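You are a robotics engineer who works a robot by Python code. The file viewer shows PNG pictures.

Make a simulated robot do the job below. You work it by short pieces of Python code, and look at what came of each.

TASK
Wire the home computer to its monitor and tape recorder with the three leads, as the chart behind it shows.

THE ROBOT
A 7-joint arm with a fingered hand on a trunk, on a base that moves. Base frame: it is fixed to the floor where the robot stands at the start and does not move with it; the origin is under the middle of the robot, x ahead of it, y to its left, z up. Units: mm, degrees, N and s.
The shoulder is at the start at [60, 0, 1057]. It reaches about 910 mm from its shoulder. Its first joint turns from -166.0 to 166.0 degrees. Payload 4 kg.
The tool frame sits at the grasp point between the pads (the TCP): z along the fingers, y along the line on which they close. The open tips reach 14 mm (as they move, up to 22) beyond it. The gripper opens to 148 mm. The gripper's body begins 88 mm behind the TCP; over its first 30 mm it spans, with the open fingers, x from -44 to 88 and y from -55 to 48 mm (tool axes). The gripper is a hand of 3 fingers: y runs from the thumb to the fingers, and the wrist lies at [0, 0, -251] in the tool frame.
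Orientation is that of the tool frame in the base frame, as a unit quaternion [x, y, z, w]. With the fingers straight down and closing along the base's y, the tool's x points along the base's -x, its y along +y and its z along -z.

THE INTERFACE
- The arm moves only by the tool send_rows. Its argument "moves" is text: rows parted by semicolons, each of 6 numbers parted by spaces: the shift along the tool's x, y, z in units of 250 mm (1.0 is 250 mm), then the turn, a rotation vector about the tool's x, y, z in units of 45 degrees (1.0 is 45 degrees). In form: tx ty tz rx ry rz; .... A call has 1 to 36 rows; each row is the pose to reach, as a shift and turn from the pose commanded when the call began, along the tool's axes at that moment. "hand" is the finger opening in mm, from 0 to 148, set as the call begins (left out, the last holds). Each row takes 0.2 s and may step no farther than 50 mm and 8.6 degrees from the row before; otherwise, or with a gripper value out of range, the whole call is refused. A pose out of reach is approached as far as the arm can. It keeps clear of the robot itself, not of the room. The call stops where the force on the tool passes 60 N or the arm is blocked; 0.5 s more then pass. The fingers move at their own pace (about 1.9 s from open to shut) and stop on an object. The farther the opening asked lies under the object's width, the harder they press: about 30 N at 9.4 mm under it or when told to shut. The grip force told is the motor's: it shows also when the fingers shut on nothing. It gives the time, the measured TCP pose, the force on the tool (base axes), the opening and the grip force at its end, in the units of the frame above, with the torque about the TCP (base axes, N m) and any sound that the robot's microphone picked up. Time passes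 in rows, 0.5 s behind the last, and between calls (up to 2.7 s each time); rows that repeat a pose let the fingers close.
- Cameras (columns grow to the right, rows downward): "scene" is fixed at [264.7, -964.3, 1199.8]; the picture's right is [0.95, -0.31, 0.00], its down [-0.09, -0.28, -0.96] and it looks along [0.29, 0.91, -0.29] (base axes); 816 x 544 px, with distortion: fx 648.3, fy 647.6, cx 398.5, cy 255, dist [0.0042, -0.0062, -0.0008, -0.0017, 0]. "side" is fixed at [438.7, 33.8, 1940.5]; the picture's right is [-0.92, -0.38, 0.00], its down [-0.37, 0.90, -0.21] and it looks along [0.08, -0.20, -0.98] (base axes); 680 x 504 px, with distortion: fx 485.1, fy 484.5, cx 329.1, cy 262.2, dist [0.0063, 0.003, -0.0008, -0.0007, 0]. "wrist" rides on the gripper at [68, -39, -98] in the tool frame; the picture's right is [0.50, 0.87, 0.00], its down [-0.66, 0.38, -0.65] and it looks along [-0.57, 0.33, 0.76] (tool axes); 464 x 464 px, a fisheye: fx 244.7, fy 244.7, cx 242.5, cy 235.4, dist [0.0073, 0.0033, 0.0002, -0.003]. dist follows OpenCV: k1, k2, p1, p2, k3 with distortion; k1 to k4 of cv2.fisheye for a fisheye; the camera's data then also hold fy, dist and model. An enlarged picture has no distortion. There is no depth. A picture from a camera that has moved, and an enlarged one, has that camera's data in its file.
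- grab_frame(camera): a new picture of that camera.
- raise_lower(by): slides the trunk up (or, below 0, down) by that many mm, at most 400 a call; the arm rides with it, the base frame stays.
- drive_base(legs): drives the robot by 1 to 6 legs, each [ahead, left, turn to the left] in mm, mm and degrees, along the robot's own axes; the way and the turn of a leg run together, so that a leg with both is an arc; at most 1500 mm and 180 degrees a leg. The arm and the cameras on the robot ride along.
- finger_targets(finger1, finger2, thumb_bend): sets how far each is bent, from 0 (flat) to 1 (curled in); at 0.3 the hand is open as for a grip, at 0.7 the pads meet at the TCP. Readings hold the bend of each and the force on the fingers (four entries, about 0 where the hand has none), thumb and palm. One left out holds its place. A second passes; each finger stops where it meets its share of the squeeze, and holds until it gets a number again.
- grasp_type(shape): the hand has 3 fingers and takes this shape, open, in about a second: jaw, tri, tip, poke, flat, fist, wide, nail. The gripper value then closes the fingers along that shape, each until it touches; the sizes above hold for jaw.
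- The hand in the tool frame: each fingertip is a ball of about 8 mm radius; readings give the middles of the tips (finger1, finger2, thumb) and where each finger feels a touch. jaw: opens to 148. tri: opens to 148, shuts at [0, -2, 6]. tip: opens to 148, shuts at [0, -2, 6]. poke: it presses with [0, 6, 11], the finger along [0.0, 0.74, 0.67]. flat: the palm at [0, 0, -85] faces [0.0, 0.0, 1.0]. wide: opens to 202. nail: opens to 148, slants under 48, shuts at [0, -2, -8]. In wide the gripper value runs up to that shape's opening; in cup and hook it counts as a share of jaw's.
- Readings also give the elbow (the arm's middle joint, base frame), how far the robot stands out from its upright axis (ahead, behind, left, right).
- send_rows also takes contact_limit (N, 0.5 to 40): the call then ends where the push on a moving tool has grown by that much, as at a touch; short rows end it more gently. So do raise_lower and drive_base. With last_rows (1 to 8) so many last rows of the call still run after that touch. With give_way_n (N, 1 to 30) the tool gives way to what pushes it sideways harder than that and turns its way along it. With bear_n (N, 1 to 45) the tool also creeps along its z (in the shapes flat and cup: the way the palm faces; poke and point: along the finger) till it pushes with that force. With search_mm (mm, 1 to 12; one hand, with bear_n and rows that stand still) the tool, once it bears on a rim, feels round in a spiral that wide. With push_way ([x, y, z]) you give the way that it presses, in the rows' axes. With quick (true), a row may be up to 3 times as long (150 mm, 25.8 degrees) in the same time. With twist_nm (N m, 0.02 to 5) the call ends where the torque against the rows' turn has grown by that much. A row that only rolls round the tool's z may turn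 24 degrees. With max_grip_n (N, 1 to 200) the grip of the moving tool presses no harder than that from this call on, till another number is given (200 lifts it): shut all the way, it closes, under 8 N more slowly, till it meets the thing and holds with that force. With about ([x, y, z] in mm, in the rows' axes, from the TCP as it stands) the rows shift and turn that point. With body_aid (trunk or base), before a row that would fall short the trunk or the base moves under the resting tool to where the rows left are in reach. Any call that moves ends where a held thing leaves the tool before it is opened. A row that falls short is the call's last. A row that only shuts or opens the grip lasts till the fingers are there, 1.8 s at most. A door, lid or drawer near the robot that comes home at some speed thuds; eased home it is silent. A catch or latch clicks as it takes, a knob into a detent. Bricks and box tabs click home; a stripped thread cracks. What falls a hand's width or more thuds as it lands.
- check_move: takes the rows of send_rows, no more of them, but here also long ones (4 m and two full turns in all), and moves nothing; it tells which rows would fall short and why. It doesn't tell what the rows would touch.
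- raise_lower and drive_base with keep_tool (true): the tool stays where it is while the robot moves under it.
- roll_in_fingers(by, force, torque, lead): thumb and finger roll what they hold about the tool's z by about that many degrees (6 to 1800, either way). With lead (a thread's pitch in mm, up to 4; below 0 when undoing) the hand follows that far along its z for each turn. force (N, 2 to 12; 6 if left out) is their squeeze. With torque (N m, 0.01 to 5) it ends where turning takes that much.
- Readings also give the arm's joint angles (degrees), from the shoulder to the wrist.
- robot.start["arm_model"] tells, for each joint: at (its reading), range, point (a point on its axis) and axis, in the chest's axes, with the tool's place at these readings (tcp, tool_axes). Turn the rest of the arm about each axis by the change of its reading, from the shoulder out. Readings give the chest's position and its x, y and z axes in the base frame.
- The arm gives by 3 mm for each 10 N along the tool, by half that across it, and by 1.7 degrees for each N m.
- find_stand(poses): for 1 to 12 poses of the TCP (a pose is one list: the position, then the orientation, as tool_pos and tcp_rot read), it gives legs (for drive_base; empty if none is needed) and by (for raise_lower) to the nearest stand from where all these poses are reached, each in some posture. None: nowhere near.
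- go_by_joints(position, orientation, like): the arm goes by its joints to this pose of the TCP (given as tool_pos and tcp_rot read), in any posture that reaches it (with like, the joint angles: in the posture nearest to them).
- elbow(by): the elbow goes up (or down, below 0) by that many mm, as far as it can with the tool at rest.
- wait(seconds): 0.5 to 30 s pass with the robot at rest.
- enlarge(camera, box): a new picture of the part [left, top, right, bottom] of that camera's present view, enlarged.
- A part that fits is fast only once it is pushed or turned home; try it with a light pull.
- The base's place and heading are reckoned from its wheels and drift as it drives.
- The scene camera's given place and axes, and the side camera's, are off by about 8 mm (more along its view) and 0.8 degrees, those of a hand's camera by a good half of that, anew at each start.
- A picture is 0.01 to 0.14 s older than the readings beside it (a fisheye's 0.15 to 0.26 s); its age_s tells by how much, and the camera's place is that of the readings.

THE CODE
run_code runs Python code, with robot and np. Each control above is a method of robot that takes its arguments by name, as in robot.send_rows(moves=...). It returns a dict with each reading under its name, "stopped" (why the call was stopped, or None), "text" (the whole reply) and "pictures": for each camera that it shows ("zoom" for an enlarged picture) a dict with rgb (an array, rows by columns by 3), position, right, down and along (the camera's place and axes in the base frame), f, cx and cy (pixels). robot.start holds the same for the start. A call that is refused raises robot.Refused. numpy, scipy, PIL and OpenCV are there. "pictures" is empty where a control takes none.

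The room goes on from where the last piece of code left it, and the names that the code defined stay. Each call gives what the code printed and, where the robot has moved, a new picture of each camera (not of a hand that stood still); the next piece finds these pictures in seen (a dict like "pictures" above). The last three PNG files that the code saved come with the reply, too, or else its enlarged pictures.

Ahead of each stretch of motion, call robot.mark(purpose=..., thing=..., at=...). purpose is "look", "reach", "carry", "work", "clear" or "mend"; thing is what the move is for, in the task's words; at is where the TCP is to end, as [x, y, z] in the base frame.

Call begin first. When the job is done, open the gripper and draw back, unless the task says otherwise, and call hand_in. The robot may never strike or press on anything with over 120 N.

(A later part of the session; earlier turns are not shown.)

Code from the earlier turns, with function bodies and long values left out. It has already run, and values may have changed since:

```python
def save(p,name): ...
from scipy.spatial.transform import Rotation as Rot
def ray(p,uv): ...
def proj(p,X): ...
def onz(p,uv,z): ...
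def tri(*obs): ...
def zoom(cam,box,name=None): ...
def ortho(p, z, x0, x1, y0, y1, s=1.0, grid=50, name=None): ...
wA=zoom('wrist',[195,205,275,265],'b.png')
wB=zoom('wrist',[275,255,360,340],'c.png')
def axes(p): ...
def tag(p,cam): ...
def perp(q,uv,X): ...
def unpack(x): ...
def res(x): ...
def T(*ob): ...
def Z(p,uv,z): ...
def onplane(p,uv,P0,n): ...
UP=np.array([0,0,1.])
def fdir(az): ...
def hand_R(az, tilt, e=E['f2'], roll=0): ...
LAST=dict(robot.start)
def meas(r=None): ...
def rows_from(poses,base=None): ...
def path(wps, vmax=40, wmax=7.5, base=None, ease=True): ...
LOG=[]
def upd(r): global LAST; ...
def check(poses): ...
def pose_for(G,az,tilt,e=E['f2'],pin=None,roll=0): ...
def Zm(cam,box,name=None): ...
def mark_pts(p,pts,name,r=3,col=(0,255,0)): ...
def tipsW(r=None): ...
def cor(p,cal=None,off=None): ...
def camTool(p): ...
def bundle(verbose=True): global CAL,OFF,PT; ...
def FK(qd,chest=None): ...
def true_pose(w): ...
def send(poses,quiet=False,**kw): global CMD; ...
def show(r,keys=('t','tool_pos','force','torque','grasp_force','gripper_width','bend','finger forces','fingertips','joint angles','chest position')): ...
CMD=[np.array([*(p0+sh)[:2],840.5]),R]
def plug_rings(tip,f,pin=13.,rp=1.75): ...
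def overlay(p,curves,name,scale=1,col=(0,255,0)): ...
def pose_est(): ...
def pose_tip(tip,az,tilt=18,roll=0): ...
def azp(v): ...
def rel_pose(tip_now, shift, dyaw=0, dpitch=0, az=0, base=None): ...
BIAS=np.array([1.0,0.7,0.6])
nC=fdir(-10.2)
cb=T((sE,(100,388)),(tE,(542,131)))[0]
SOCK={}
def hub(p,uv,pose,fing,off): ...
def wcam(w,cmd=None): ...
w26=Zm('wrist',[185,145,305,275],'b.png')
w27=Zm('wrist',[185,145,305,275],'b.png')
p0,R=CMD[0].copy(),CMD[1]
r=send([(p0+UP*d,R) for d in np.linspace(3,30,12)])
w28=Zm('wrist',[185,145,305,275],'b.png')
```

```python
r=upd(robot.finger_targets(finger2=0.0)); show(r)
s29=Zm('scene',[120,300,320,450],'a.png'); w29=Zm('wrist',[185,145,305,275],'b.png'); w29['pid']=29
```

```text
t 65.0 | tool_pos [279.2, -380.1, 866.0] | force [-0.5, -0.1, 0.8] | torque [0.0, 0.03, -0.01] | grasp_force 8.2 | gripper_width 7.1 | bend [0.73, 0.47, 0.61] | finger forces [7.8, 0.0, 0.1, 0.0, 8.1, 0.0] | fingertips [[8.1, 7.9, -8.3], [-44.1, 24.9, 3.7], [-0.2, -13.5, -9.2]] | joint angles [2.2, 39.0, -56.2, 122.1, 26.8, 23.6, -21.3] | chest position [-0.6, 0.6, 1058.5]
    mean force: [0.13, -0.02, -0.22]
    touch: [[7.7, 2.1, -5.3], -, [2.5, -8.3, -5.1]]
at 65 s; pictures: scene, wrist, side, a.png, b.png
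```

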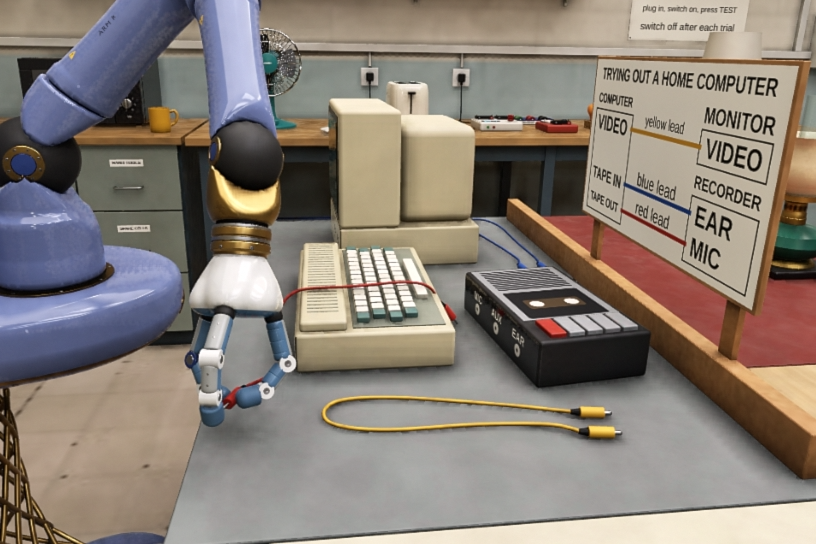

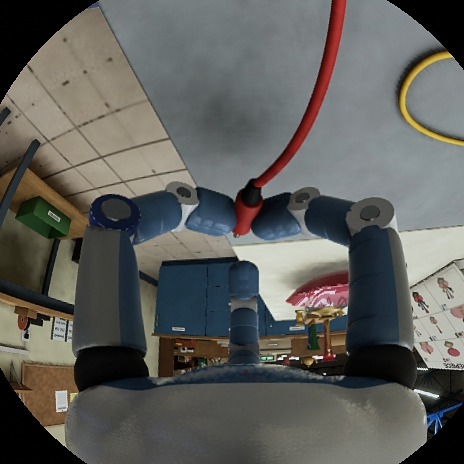

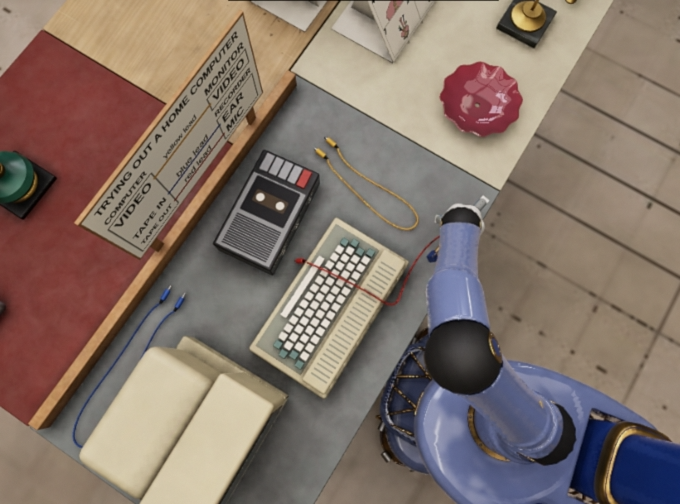

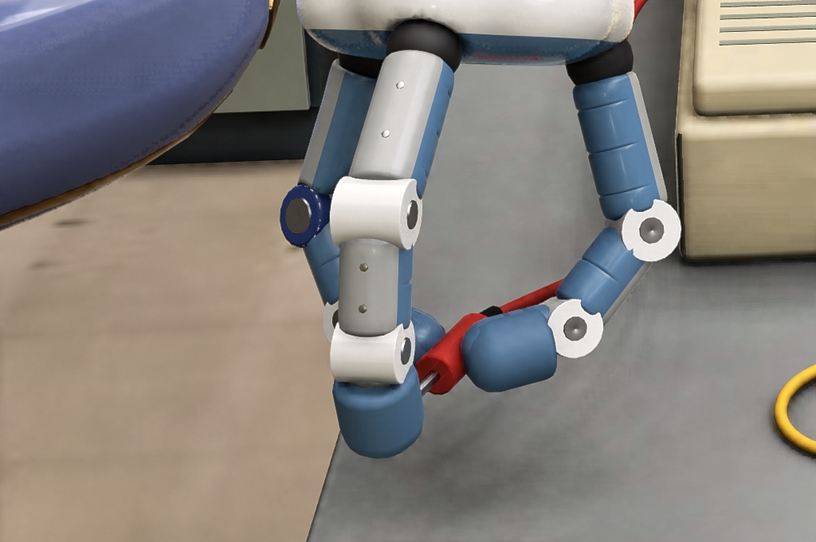

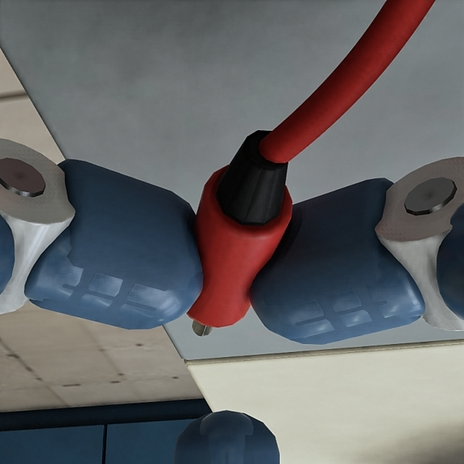

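```python
for i in range(5):
    r=upd(robot.finger_targets(finger2=0.0)); t=r['fingertips'][1]
    print(r['t'],r['bend'],round(np.hypot(t[0],t[1]),1),t[2],r['finger forces'])
    if r['bend'][1]<0.06: break
show(r)
s30=Zm('scene',[100,300,320,450],'a.png'); w30=Zm('wrist',[185,145,305,275],'b.png'); w30['pid']=30
```

```text
66.1 [0.73, 0.37, 0.62] 69.1 2.2 [7.9, 0.1, 0.0, 0.0, 8.2, 0.0]
67.2 [0.73, 0.29, 0.61] 84.0 -2.9 [8.8, 0.1, 0.0, 0.0, 8.6, 0.1]
68.2 [0.73, 0.24, 0.6] 88.5 -3.6 [8.9, 0.0, 0.0, 0.0, 8.5, 0.0]
69.2 [0.73, 0.18, 0.95] 96.9 -5.1 [8.8, 0.0, 0.0, 0.0, 8.3, 0.0]
70.1 [0.73, 0.13, 0.98] 101.8 -7.3 [8.8, 0.0, 0.0, 0.0, 8.1, 0.0]
t 70.1 | tool_pos [279.2, -380.1, 866.0] | force [0.4, -0.6, -0.1] | torque [-0.02, 0.0, -0.02] | grasp_force 8.0 | gripper_width 6.3 | bend [0.73, 0.13, 0.98] | finger forces [8.8, 0.0, 0.0, 0.0, 8.1, 0.0] | fingertips [[9.0, 8.5, -8.1], [-88.0, 51.1, -7.3], [-0.4, -11.6, -9.1]] | joint angles [2.2, 39.0, -56.2, 122.1, 26.8, 23.6, -21.3] | chest position [-0.6, 0.6, 1058.5]
    mean force: [0.14, 0.05, -0.6]
    touch: [[7.0, 2.5, -4.6], -, [2.9, -6.7, -6.6]]
at 70 s; pictures: scene, wrist, side, a.png, b.png
```

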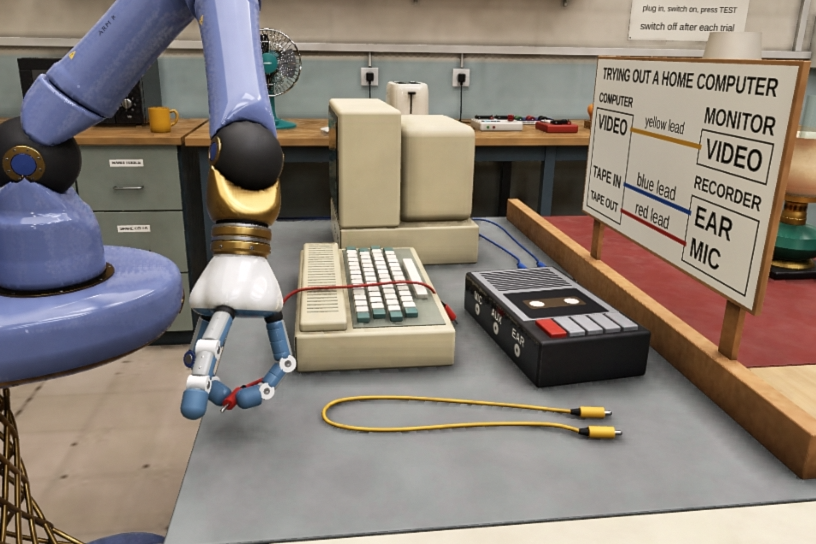

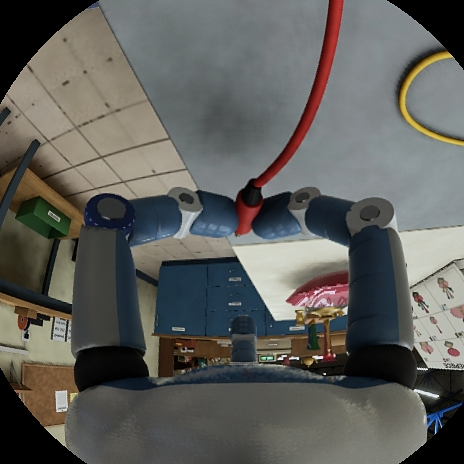

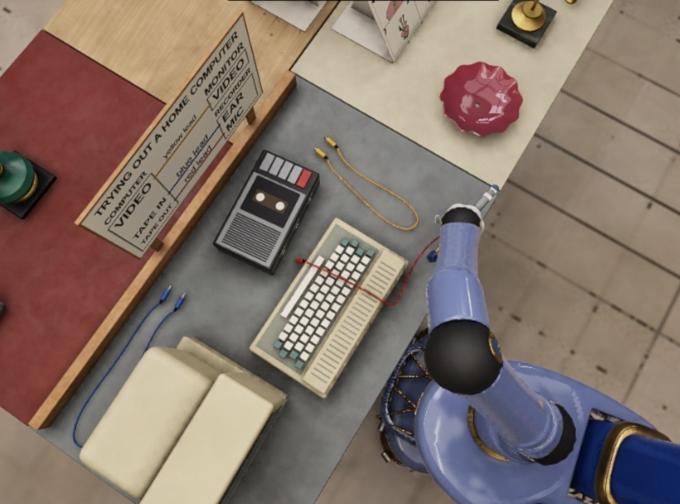

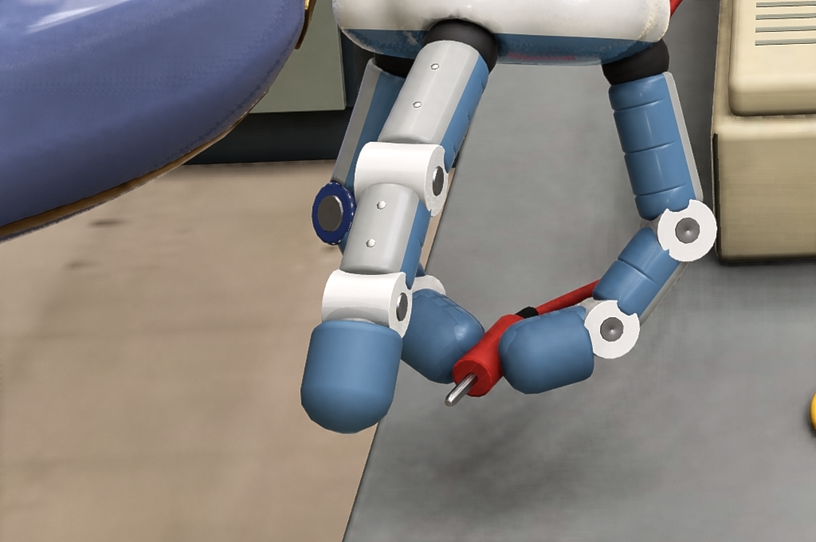

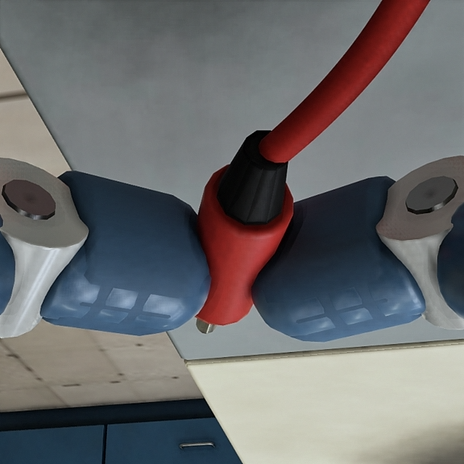

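```python
for L in LOG[-8:]: print(L['t'],L['bend'],L['fingertips'][0],L['fingertips'][2])
s31=Zm('scene',[195,375,285,430],'a.png'); w31=Zm('wrist',[210,170,290,250],'b.png'); w31['pid']=30
```

```text
61.0 [0.73, 0.63, 0.61] [8.1, 7.9, -8.3] [-0.2, -13.5, -9.2]
63.7 [0.73, 0.6, 0.61] [8.1, 7.9, -8.3] [-0.2, -13.5, -9.2]
65.0 [0.73, 0.47, 0.61] [8.1, 7.9, -8.3] [-0.2, -13.5, -9.2]
66.1 [0.73, 0.37, 0.62] [8.1, 7.9, -8.3] [-0.2, -13.5, -9.2]
67.2 [0.73, 0.29, 0.61] [7.9, 7.8, -7.8] [-0.4, -11.6, -9.1]
68.2 [0.73, 0.24, 0.6] [7.9, 7.8, -7.8] [-0.4, -11.6, -9.1]
69.2 [0.73, 0.18, 0.95] [9.0, 8.5, -8.1] [-0.4, -11.6, -9.1]
70.1 [0.73, 0.13, 0.98] [9.0, 8.5, -8.1] [-0.4, -11.6, -9.1]
at 70 s; pictures: a.png, b.png
```

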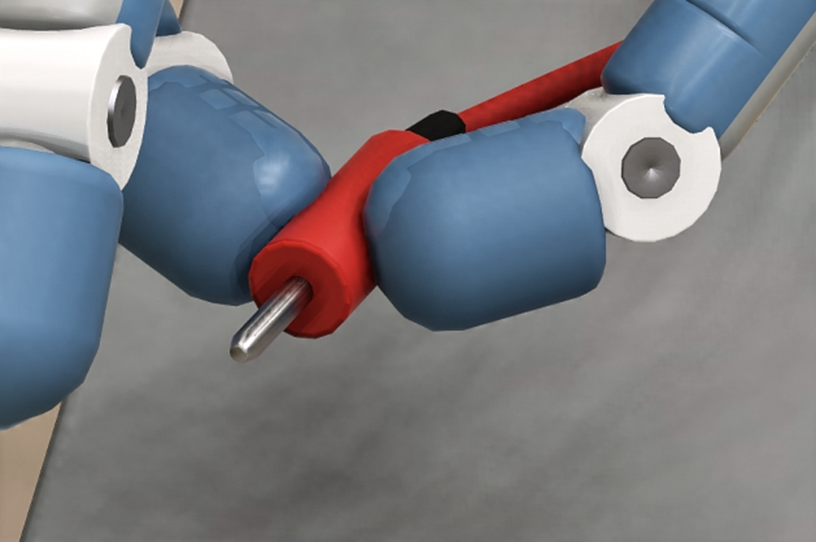

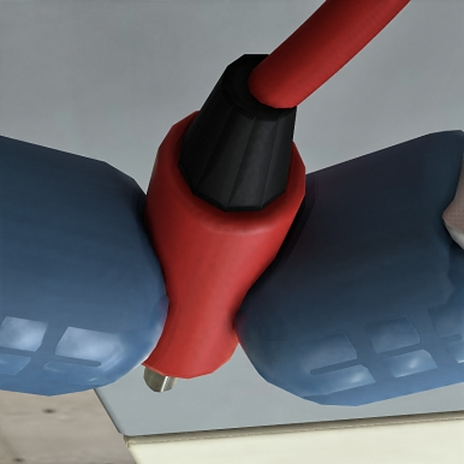

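```python
q=wcam(w31)
tp_,e=T((s31,(238,355)),(q,(157,383))); rp_,e2=T((s31,(442,128)),(q,(261,87)))
print(tp_,e,rp_,e2,azp(tp_-rp_),np.linalg.norm(tp_-rp_))
pT,RT=CMD[0]-BIAS,CMD[1]
print('T tip',pT+RT@np.array(LAST['fingertips'][1]),'P,Q',pT+RT@np.array(LAST['fingertips'][0]),pT+RT@np.array(LAST['fingertips'][2]))
a=overlay(s31,plug_rings(tp_,tp_-rp_),'a.png'); b=overlay(q,plug_rings(tp_,tp_-rp_),'b.png')
```

```text
[ 269.3 -392.9  866.8] [1.2 1.2] [ 294.  -350.7  867. ] [1.1 1.1] (np.float64(-120.34), np.float64(-0.23)) 48.89754595069162
T tip [ 246.32 -463.47  914.24] P,Q [ 291.18 -377.15  872.3 ] [ 271.23 -367.38  872.38]
at 70 s; pictures: a.png, b.png
```

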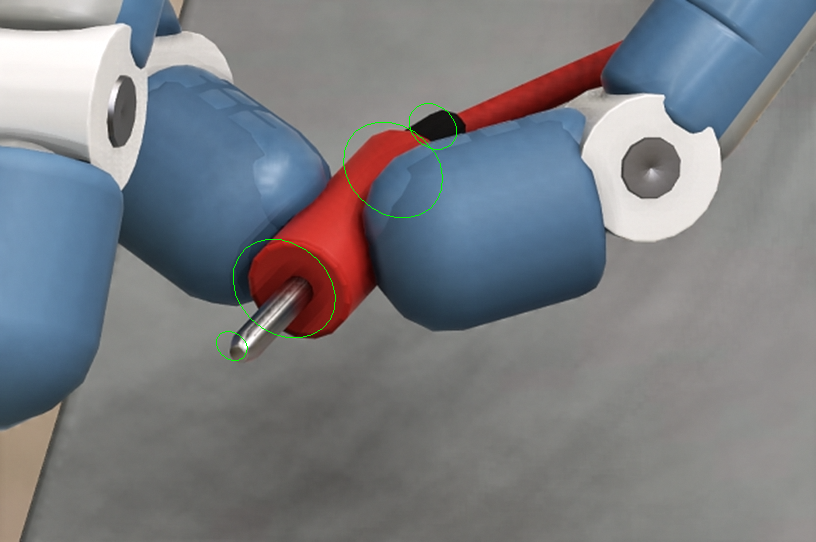

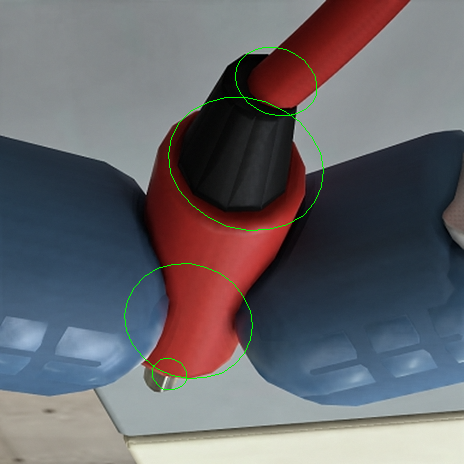

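```python
for i in range(2):
    r=upd(robot.finger_targets(finger2=0.0)); t=r['fingertips'][1]
    print(r['t'],r['bend'],round(np.hypot(t[0],t[1]),1),t[2],r['finger forces'],r['fingertips'],r.get('touch'))
    if r['bend'][1]<0.06 or r['finger forces'][0]<6: break
s32=Zm('scene',[195,375,285,430],'a.png'); w32=Zm('wrist',[210,170,290,250],'b.png'); w32['pid']=30
```

```text
71.0 [0.73, 0.07, 0.99] 108.3 -9.7 [7.9, 0.0, 0.1, 0.1, 7.6, 0.1] [[9.0, 8.5, -8.1], [-93.9, 54.0, -9.7], [-0.4, -11.6, -9.1]] [[7.3, 1.9, -5.5], None, [2.8, -7.3, -7.1]]
71.9 [0.73, 0.01, 1.0] 111.7 -14.2 [7.0, 0.0, 0.0, 0.0, 6.8, 0.0] [[9.0, 8.5, -8.1], [-97.0, 55.3, -14.2], [-0.4, -11.6, -9.1]] [[7.4, 2.2, -5.8], None, [3.0, -7.1, -7.0]]
at 72 s; pictures: scene, wrist, side, a.png, b.png
```

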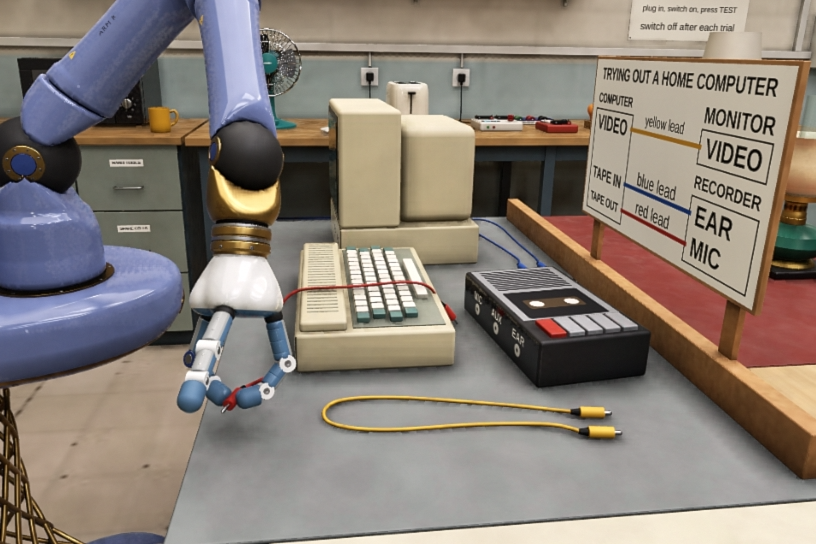

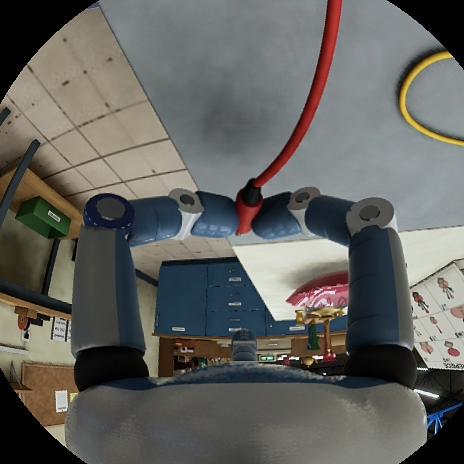

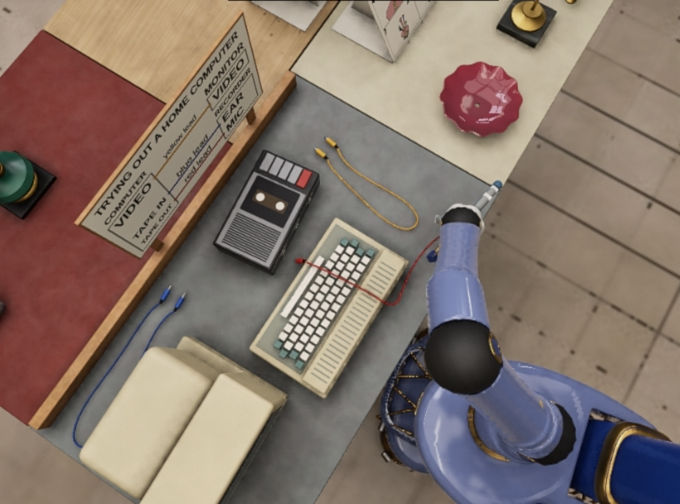

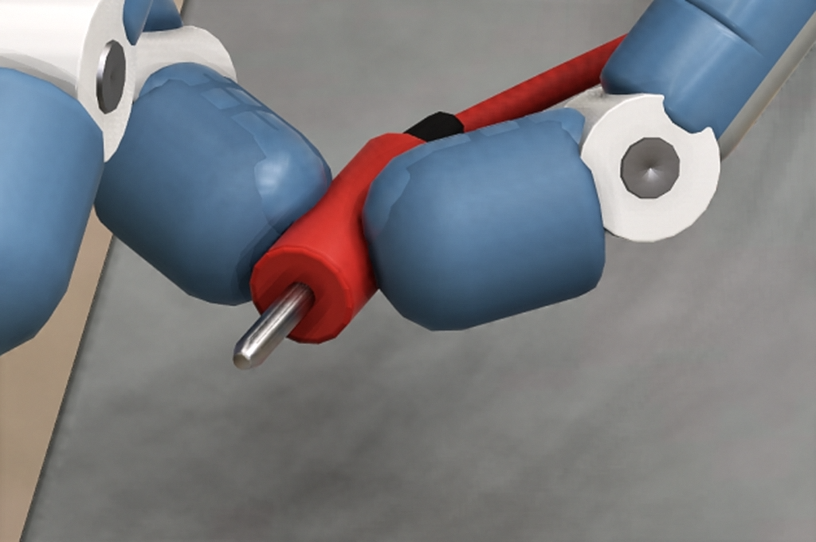

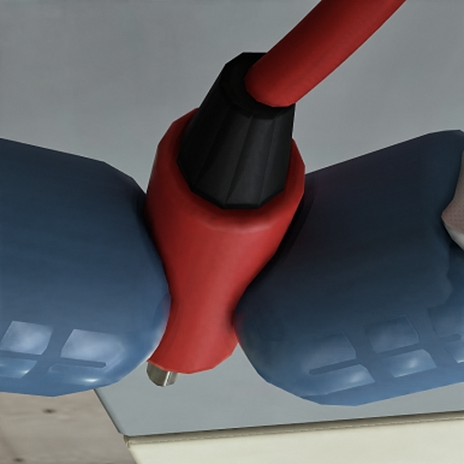

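```python
pT,RT=CMD[0]-BIAS,CMD[1]
TIP=RT.T@(tp_+[0,0,-0.5]-pT); AX=RT.T@((tp_-rp_)/np.linalg.norm(tp_-rp_)); print(TIP,AX)
RREF=RT.copy(); AZREF=-120.3
def pose_plug(tip,az):
    R=Rot.from_rotvec(np.radians(az-AZREF)*UP).as_matrix()@RREF
    return np.array(tip,float)-R@TIP+BIAS,R
wps=[pose_plug([290,-330,872],-85),pose_plug([325,-235,868],-35)]
pa=path(wps,vmax=20,wmax=6); print(len(pa))
r=send(pa)
s33=Zm('scene',[170,270,350,420],'a.png')
```

```text
[-14.15   4.57   6.44] [-0.86  0.3   0.4 ]
17
t 74.9 | tool_pos [304.5, -259.9, 869.6] | force [-1.0, 0.2, -0.5] | torque [-0.03, 0.0, 0.0] | grasp_force 6.9 | gripper_width 6.3 | bend [0.73, 0.01, 1.0] | finger forces [7.4, 0.0, 0.1, 0.1, 7.3, 0.0] | fingertips [[7.9, 8.1, -8.3], [-97.0, 55.3, -14.2], [-0.4, -11.6, -9.1]] | joint angles [55.2, 10.5, 7.7, 146.9, -0.6, -1.0, -62.9] | chest position [-0.5, 0.7, 1058.5]
    touch: [[6.7, 2.5, -4.5], -, [3.5, -8.1, -5.2]]
    out of reach, approached as far as the arm can: row 13 (row 13: joint 4 at its end (1 is at the shoulder); short by 6.0 mm and 3.0 degrees)
   meas-cmd [ -8.44 -35.2    1.  ] [ -0.15   0.32 -19.09]
at 75 s; pictures: scene, wrist, side, a.png
```

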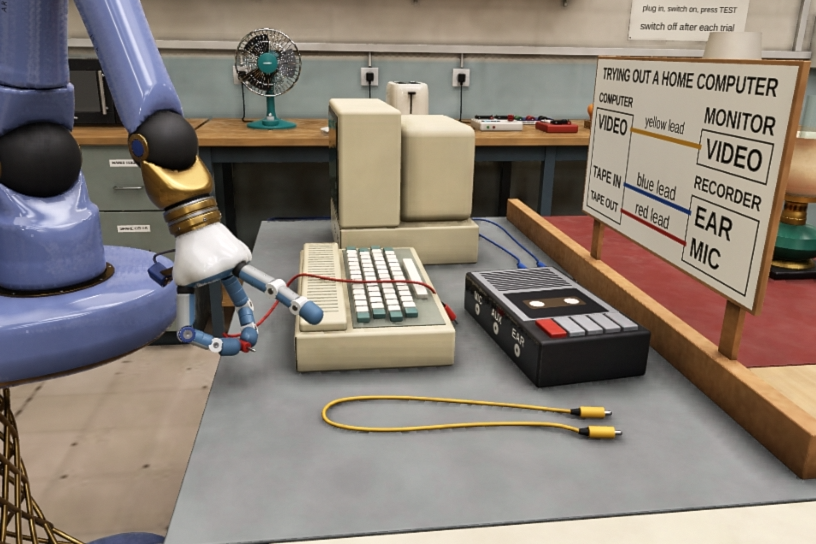

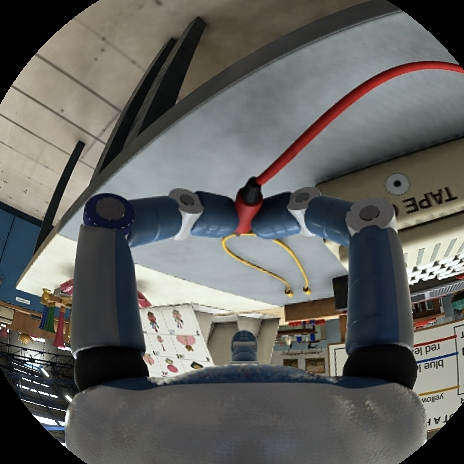

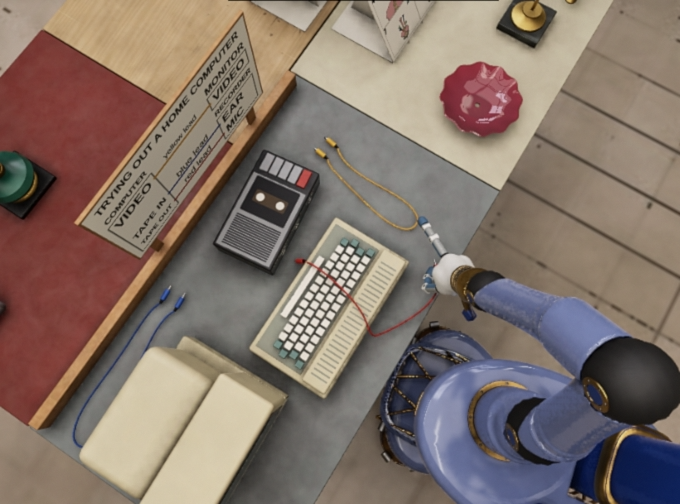

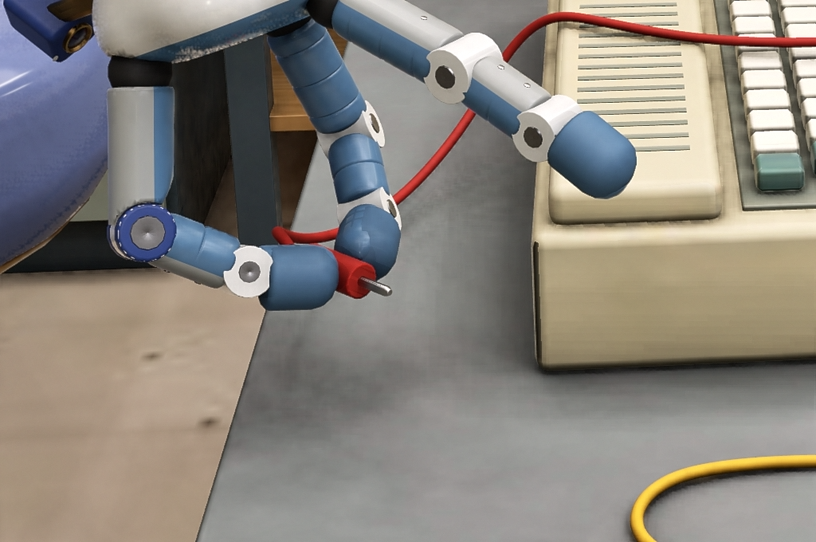

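```python
print(LAST['text'])
r=upd(robot.drive_base(legs=[[-120,0,0]],keep_tool=True)); show(r); print(r['robot x, y, heading'],r['tcp_rot'])
p,R=meas(); CMD=[p+BIAS,R]
```

```text
t: 74.9
tool_pos: [304.5, -259.9, 869.6]
tcp_rot: [0.591, 0.78, -0.027, 0.204]
force: [-1.0, 0.2, -0.5]
torque: [-0.03, 0.0, 0.0]
gripper_width: 6.3
grasp_force: 6.9
shape: fingers
bend: [0.73, 0.01, 1.0]
finger forces: [7.4, 0.0, 0.1, 0.1, 7.3, 0.0]
fingertips: [[7.9, 8.1, -8.3], [-97.0, 55.3, -14.2], [-0.4, -11.6, -9.1]]
touch: [[6.7, 2.5, -4.5], -, [3.5, -8.1, -5.2]]
joint angles: [55.2, 10.5, 7.7, 146.9, -0.6, -1.0, -62.9]
elbow: [118.8, -77.8, 1381.7]
out of reach, approached as far as the arm can: row 13 (row 13: joint 4 at its end (1 is at the shoulder); short by 6.0 mm and 3.0 degrees)
joints allow a turn about the tool's z of: [320.0, -270.0]
trunk travel left (down, up): [-493.0, 97.0]
robot x, y, heading: [0.7, 0.9, -0.1]
stands out: [387.0, 285.0, 313.0, 341.0]
chest position: [-0.5, 0.7, 1058.5]
chest axes: [[1.0, 0.0, -0.0002], [0.0, 1.0, -0.0001], [0.0002, 0.0001, 1.0]]
t 77.8 | tool_pos [303.2, -258.4, 868.2] | force [-0.4, 0.6, -0.4] | torque [-0.05, 0.0, -0.01] | grasp_force 7.2 | gripper_width 6.3 | bend [0.73, 0.01, 1.0] | finger forces [7.4, 0.0, 0.0, 0.1, 7.5, 0.1] | fingertips [[7.9, 8.1, -8.3], [-97.0, 55.3, -14.2], [-0.4, -11.6, -9.1]] | joint angles [20.4, 21.4, -14.2, 129.0, 3.7, 6.9, -51.7] | chest position [-120.1, 0.1, 1057.5]
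    touch: [[7.1, 1.7, -5.1], -, [3.0, -8.0, -5.7]]
[-120.7, -0.3, 0.2] [0.591, 0.78, -0.025, 0.205]
at 78 s; pictures: scene, wrist, side
```

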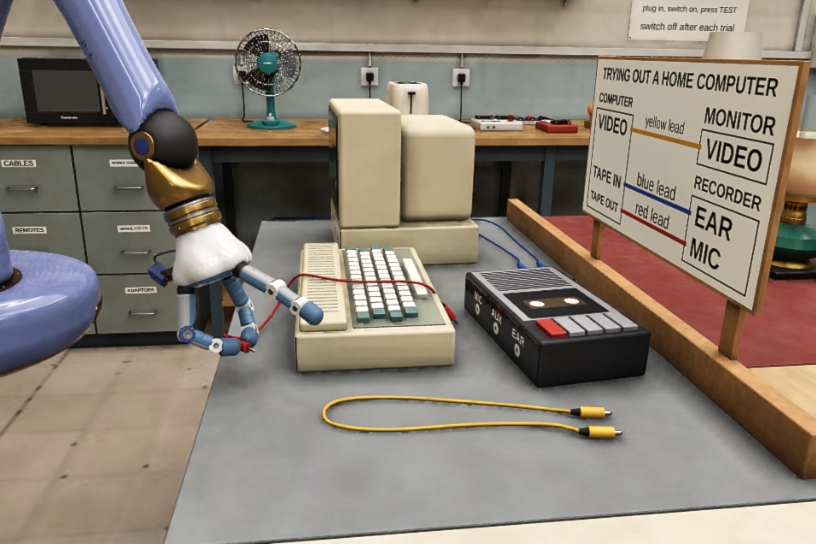

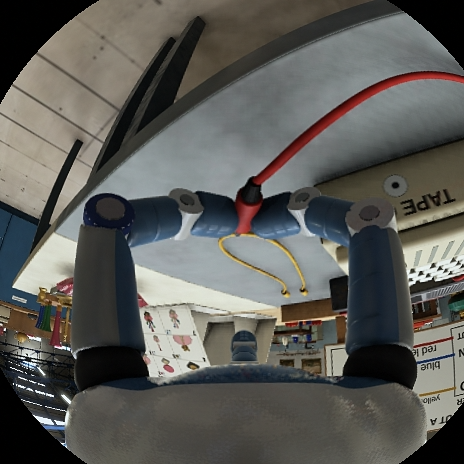

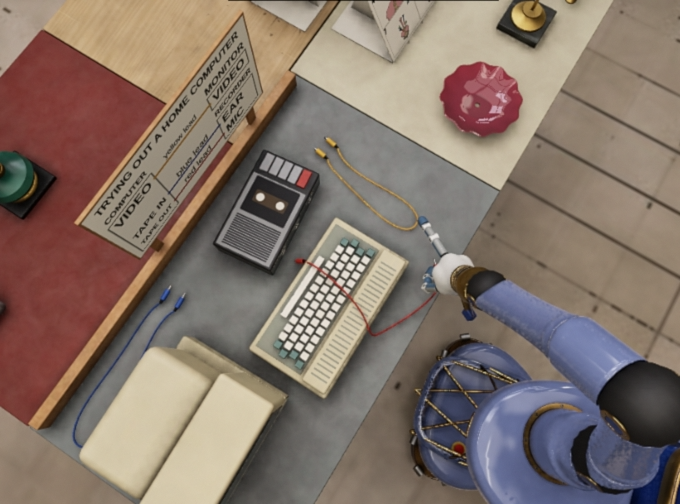

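```python
_send=send
def send(poses,quiet=False,precheck=False,**kw):
    global CMD
    if precheck:
        c=robot.check_move(moves=rows_from(poses))
        if 'every row is in reach' not in c['text']: print(c['text']); raise RuntimeError('not in reach')
    r=_send(poses,quiet=quiet,**kw)
    if 'out of reach' in r['text']:
        p,R=meas(r); CMD=[p+BIAS,R]; print('FELL SHORT')
    elif quiet and r.get('stopped'): show(r)
    return r
tipgoal=SOCK['OUT']-17*nC+[0,0,4]
wps=[pose_plug([335,-215,862],-28),pose_plug(tipgoal,-10.2)]
pa=path(wps,vmax=16,wmax=6); print(len(pa))
r=send(pa,precheck=True)
s34=Zm('scene',[235,295,335,362],'a.png'); w34=Zm('wrist',[190,165,310,285],'b.png'); w34['pid']=34
```

```text
10
t 80.2 | tool_pos [342.4, -183.9, 845.1] | force [0.5, -0.6, -0.7] | torque [-0.01, -0.03, 0.01] | grasp_force 8.0 | gripper_width 6.3 | bend [0.73, 0.01, 1.0] | finger forces [7.5, 0.1, 0.0, 0.1, 7.7, 0.0] | fingertips [[7.9, 8.1, -8.3], [-97.0, 55.3, -14.2], [-0.4, -11.6, -9.1]] | joint angles [58.5, 28.4, 30.6, 128.3, -8.5, 6.6, -84.8] | chest position [-120.2, 0.0, 1057.5]
    touch: [[6.8, 1.6, -3.6], -, [3.5, -8.7, -4.7]]
   meas-cmd [-0.29 -1.   -0.97] [ 0.18 -0.05  0.17]
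at 80 s; pictures: scene, wrist, side, a.png, b.png
```

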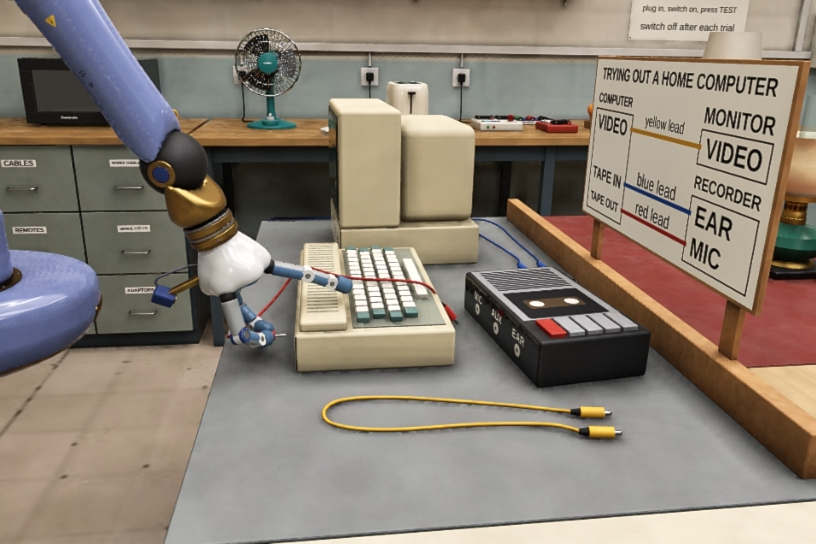

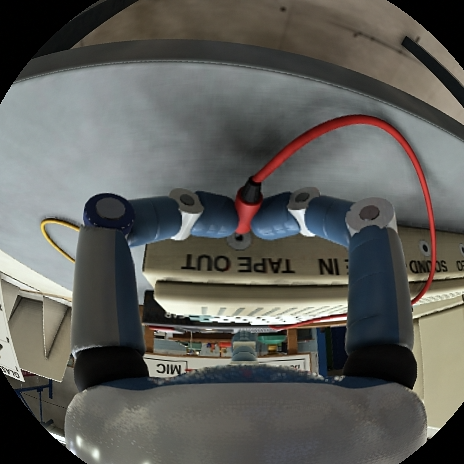

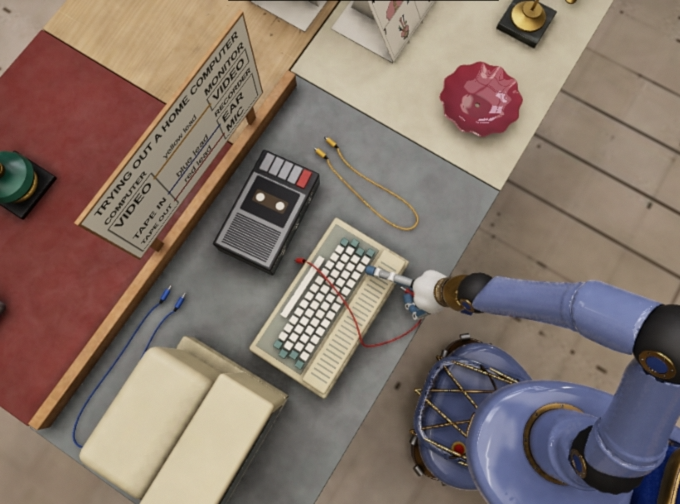

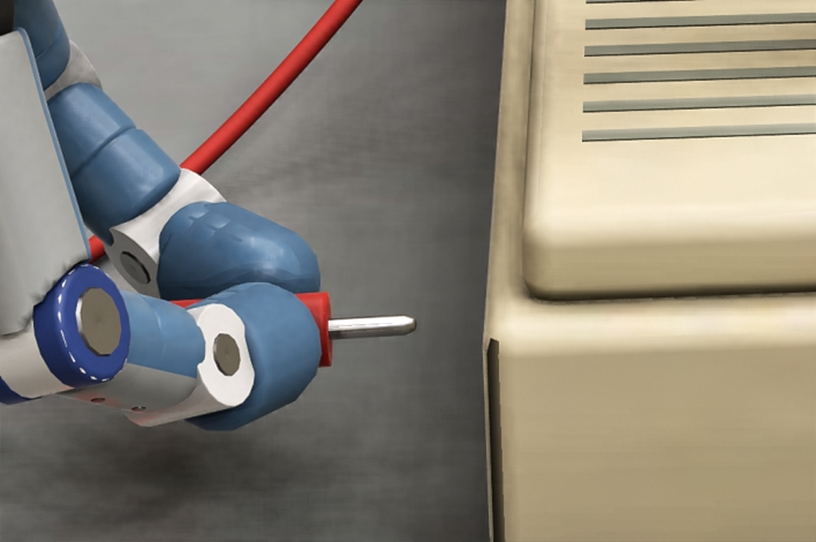

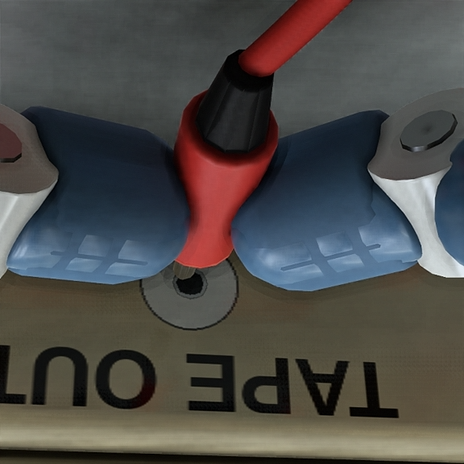

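```python
w34z=Zm('wrist',[222,222,262,262],'a.png')
def offset(wp,uv_tip,uv_sock,sp,uv_tip_s,n,wallpt,wp_sock=None,verbose=True):
    q=wcam(wp); X,e=tri((cor(q),uv_tip),(cor(sp),uv_tip_s))
    o2,d2=ray(cor(sp),uv_tip_s); Xs=o2+d2*((X-o2)@d2)
    g=(np.array(wallpt)-Xs)@n
    o,d=ray(cor(q),uv_tip); Xw=o+d*((X-o)@d)
    o,ds=ray(cor(q if wp_sock is None else wcam(wp_sock)),uv_sock); S=o+ds*((Xw-o)@n+g)/(ds@n)
    dd=S-Xw; left=np.cross(UP,n)
    if verbose: print('tip',X,e,'socket',S,'gap %.2f left %.2f up %.2f'%(dd@n,dd@left,dd[2]))
    return X,dd
X,dd=offset(w34,(184,268),(189,284),s34,(407,324),nC,SOCK['OUT'])
print(SOCK['OUT'])
print(proj(cor(s34),[cb,SOCK['OUT'],cb+[0,0,-45]]))
# plug axis: pin root and tip in the scene picture, rear in the wrist picture
q=wcam(w34); o,d=ray(cor(q),(244,72)); b=(X-o)@d; c=np.linalg.norm(X-o)**2-48**2; rear=o+d*(b-np.sqrt(b*b-c)); print(rear,azp(X-rear))
lf=np.cross(UP,nC); A=onplane(s34,(407,324),X,lf); B=onplane(s34,(330,329),X,lf); print(azp(A-B),np.linalg.norm(A-B))
```

```text
tip [ 359.24 -187.56  844.41] [0.09 0.09] socket [ 374.71 -187.21  839.94] gap 15.19 left 3.12 up -4.40
[ 374.3  -189.85  841.47]
[[497.08 325.98]
 [503.07 336.62]
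 [505.85 596.5 ]]
[ 311.91 -179.65  843.45] (np.float64(-9.48), np.float64(1.15))
(np.float64(-10.2), np.float64(1.83)) 12.22417724723816
at 80 s; pictures: a.png
```

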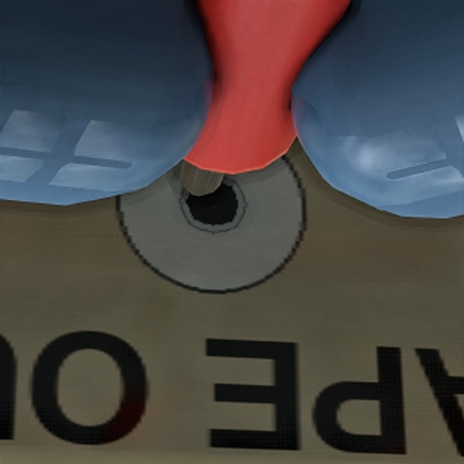

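```python
WALLC=onplane(s34,(486,400),cb,lf); print(WALLC,(WALLC-cb)@nC)
for nm,p,uv in [('OUT',wA,(196,211)),('IN',wA,(372,322)),('SOUND',wB,(49,60)),('VID',wB,(144,119))]:
    SOCK[nm]=onplane(p,uv,WALLC,nC); print(nm,SOCK[nm])
X,dd=offset(w34,(184,268),(189,284),s34,(407,324),nC,WALLC)
s34b=Zm('scene',[320,260,380,310],'c.png')
TIPB=CMD[1].T@(X-(CMD[0]-BIAS))
p1,R1=rel_pose(TIPB,dd-4.0*nC,dyaw=-0.5,dpitch=-1.0,az=-10.2)
r=send(path([(p1,R1)],vmax=3.5))
s35=Zm('scene',[245,300,335,360],'a.png'); w35=Zm('wrist',[215,215,265,265],'b.png')
```

```text
[ 363.23 -246.85  858.03] -1.998330522873375
OUT [ 373.42 -190.25  842.64]
IN [ 388.38 -107.06  843.07]
SOUND [403.34 -23.93 843.02]
VID [416.62  49.86 842.61]
tip [ 359.24 -187.56  844.41] [0.09 0.09] socket [ 373.91 -187.18  840.31] gap 14.40 left 3.00 up -4.03
t 81.6 | tool_pos [352.2, -183.2, 843.0] | force [0.1, 0.5, 0.7] | torque [0.0, 0.03, -0.01] | grasp_force 8.0 | gripper_width 6.3 | bend [0.73, 0.01, 1.0] | finger forces [7.6, 0.0, 0.0, 0.1, 7.7, 0.0] | fingertips [[7.9, 8.1, -8.3], [-97.0, 55.3, -14.2], [-0.4, -11.6, -9.1]] | joint angles [54.0, 29.0, 27.3, 126.1, -8.4, 8.0, -82.7] | chest position [-120.3, -0.2, 1057.5]
    touch: [[6.9, 1.5, -4.2], -, [2.9, -7.8, -5.2]]
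   meas-cmd [-1.31 -1.57  0.64] [-0.14  0.13 -0.04]
at 82 s; pictures: scene, wrist, side, c.png, a.png, b.png
```

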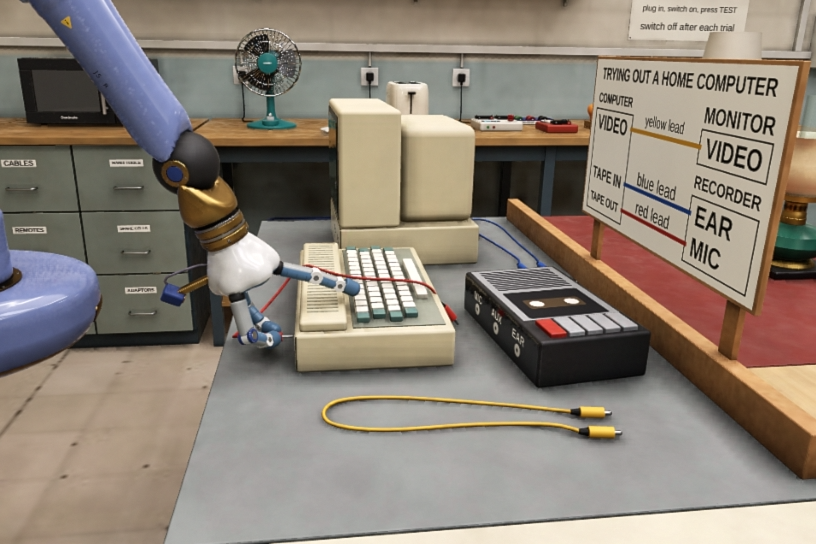

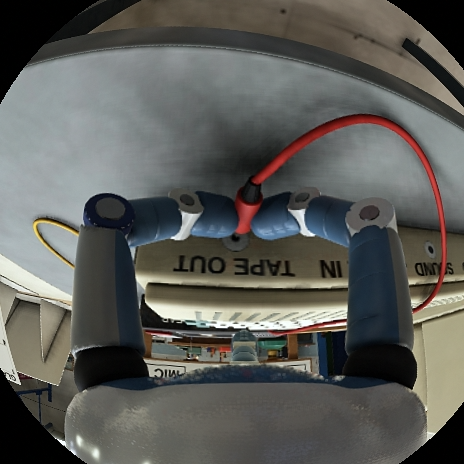

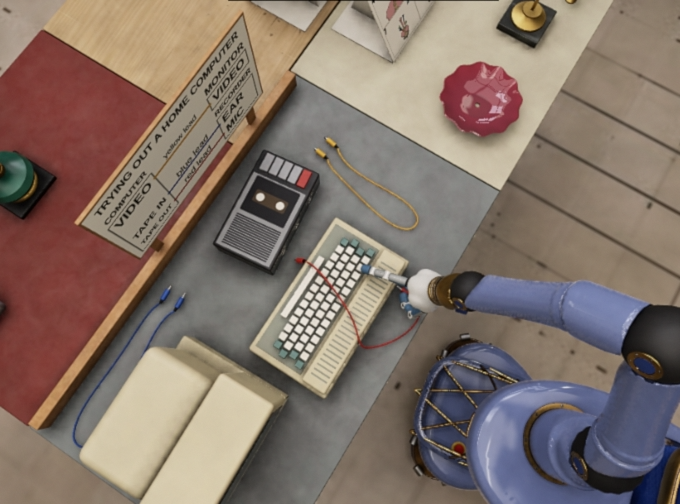

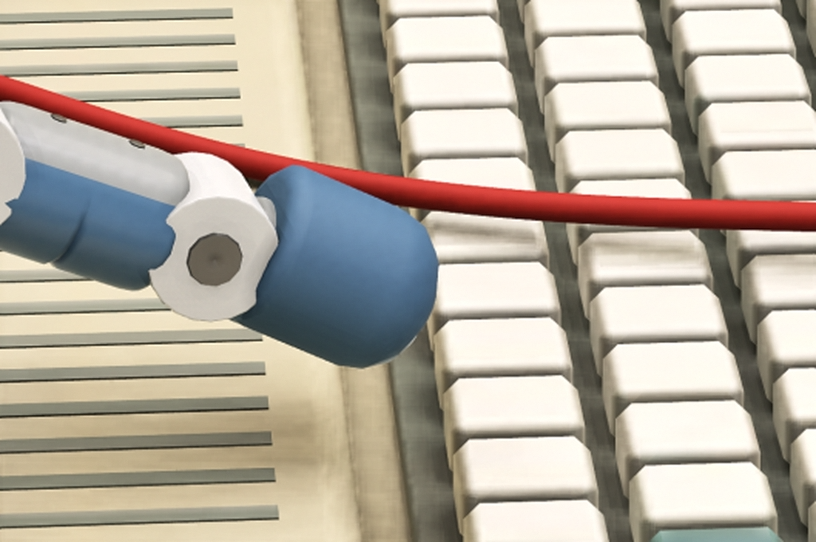

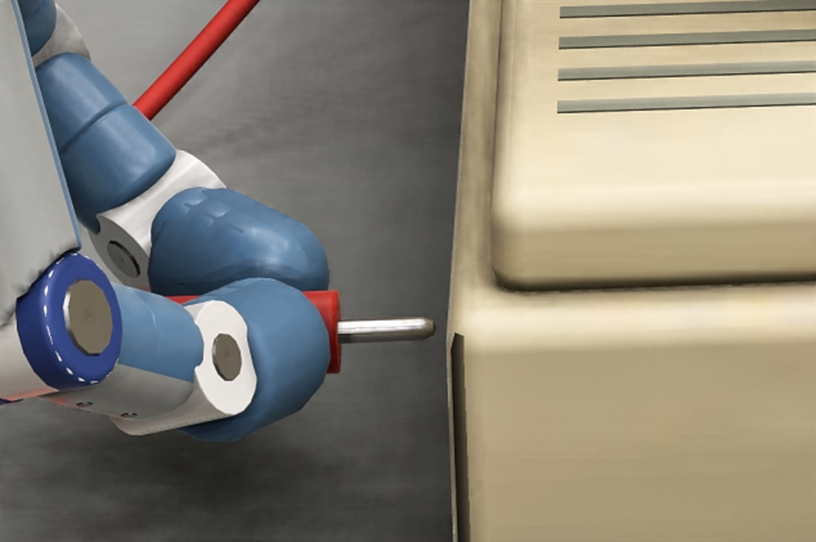

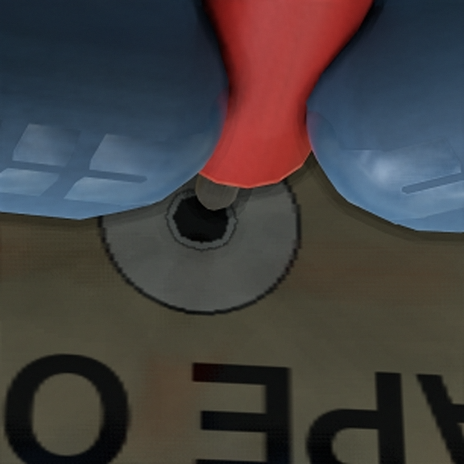

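```python
X,dd=offset(w35,(216,189),(201,218),s35,(424,327),nC,WALLC)
lat=dd-(dd@nC)*nC
p0,R=CMD[0].copy(),CMD[1]
robot.mark(purpose='work',thing='red lead, second plug into TAPE OUT',at=[float(v) for v in p0+17*nC])
poses=[(p0+lat+nC*d,R) for d in (0.8,2,3,4,5,6.5,8,9.5,11,12.5,14,15.5,17,18.5,20)]
r=send(poses,contact_limit=5)
print('advance',(CMD[0]-p0)@nC)
s36=Zm('scene',[245,300,335,360],'a.png'); w36=Zm('wrist',[205,170,285,260],'b.png')
```

```text
tip [ 368.29 -186.42  841.29] [0.04 0.04] socket [ 373.81 -187.89  841.15] gap 5.71 left -0.46 up -0.11
t 84.4 | tool_pos [363.6, -184.9, 842.1] | force [-1.1, 0.7, 0.5] | torque [-0.03, -0.01, 0.02] | grasp_force 8.3 | gripper_width 6.3 | bend [0.73, 0.01, 1.0] | finger forces [7.9, 0.1, 0.0, 0.1, 7.9, 0.1] | fingertips [[9.8, 6.9, -8.4], [-97.0, 55.3, -14.2], [-0.4, -11.6, -9.1]] | joint angles [52.2, 30.1, 26.2, 123.8, -8.6, 8.9, -82.0] | chest position [-120.3, 0.0, 1057.6]
    touch: [[7.2, 2.4, -3.9], -, [2.7, -7.7, -5.1]]
    stopped in row 12: the force on the tool changed by as much as was asked; the commanded pose now lies on the row's line, as far along as the tool got
   meas-cmd [-1.02 -0.8  -0.15] [-0.06  0.11  0.12]
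advance 11.372290306232872
at 84 s; pictures: scene, wrist, side, a.png, b.png
```

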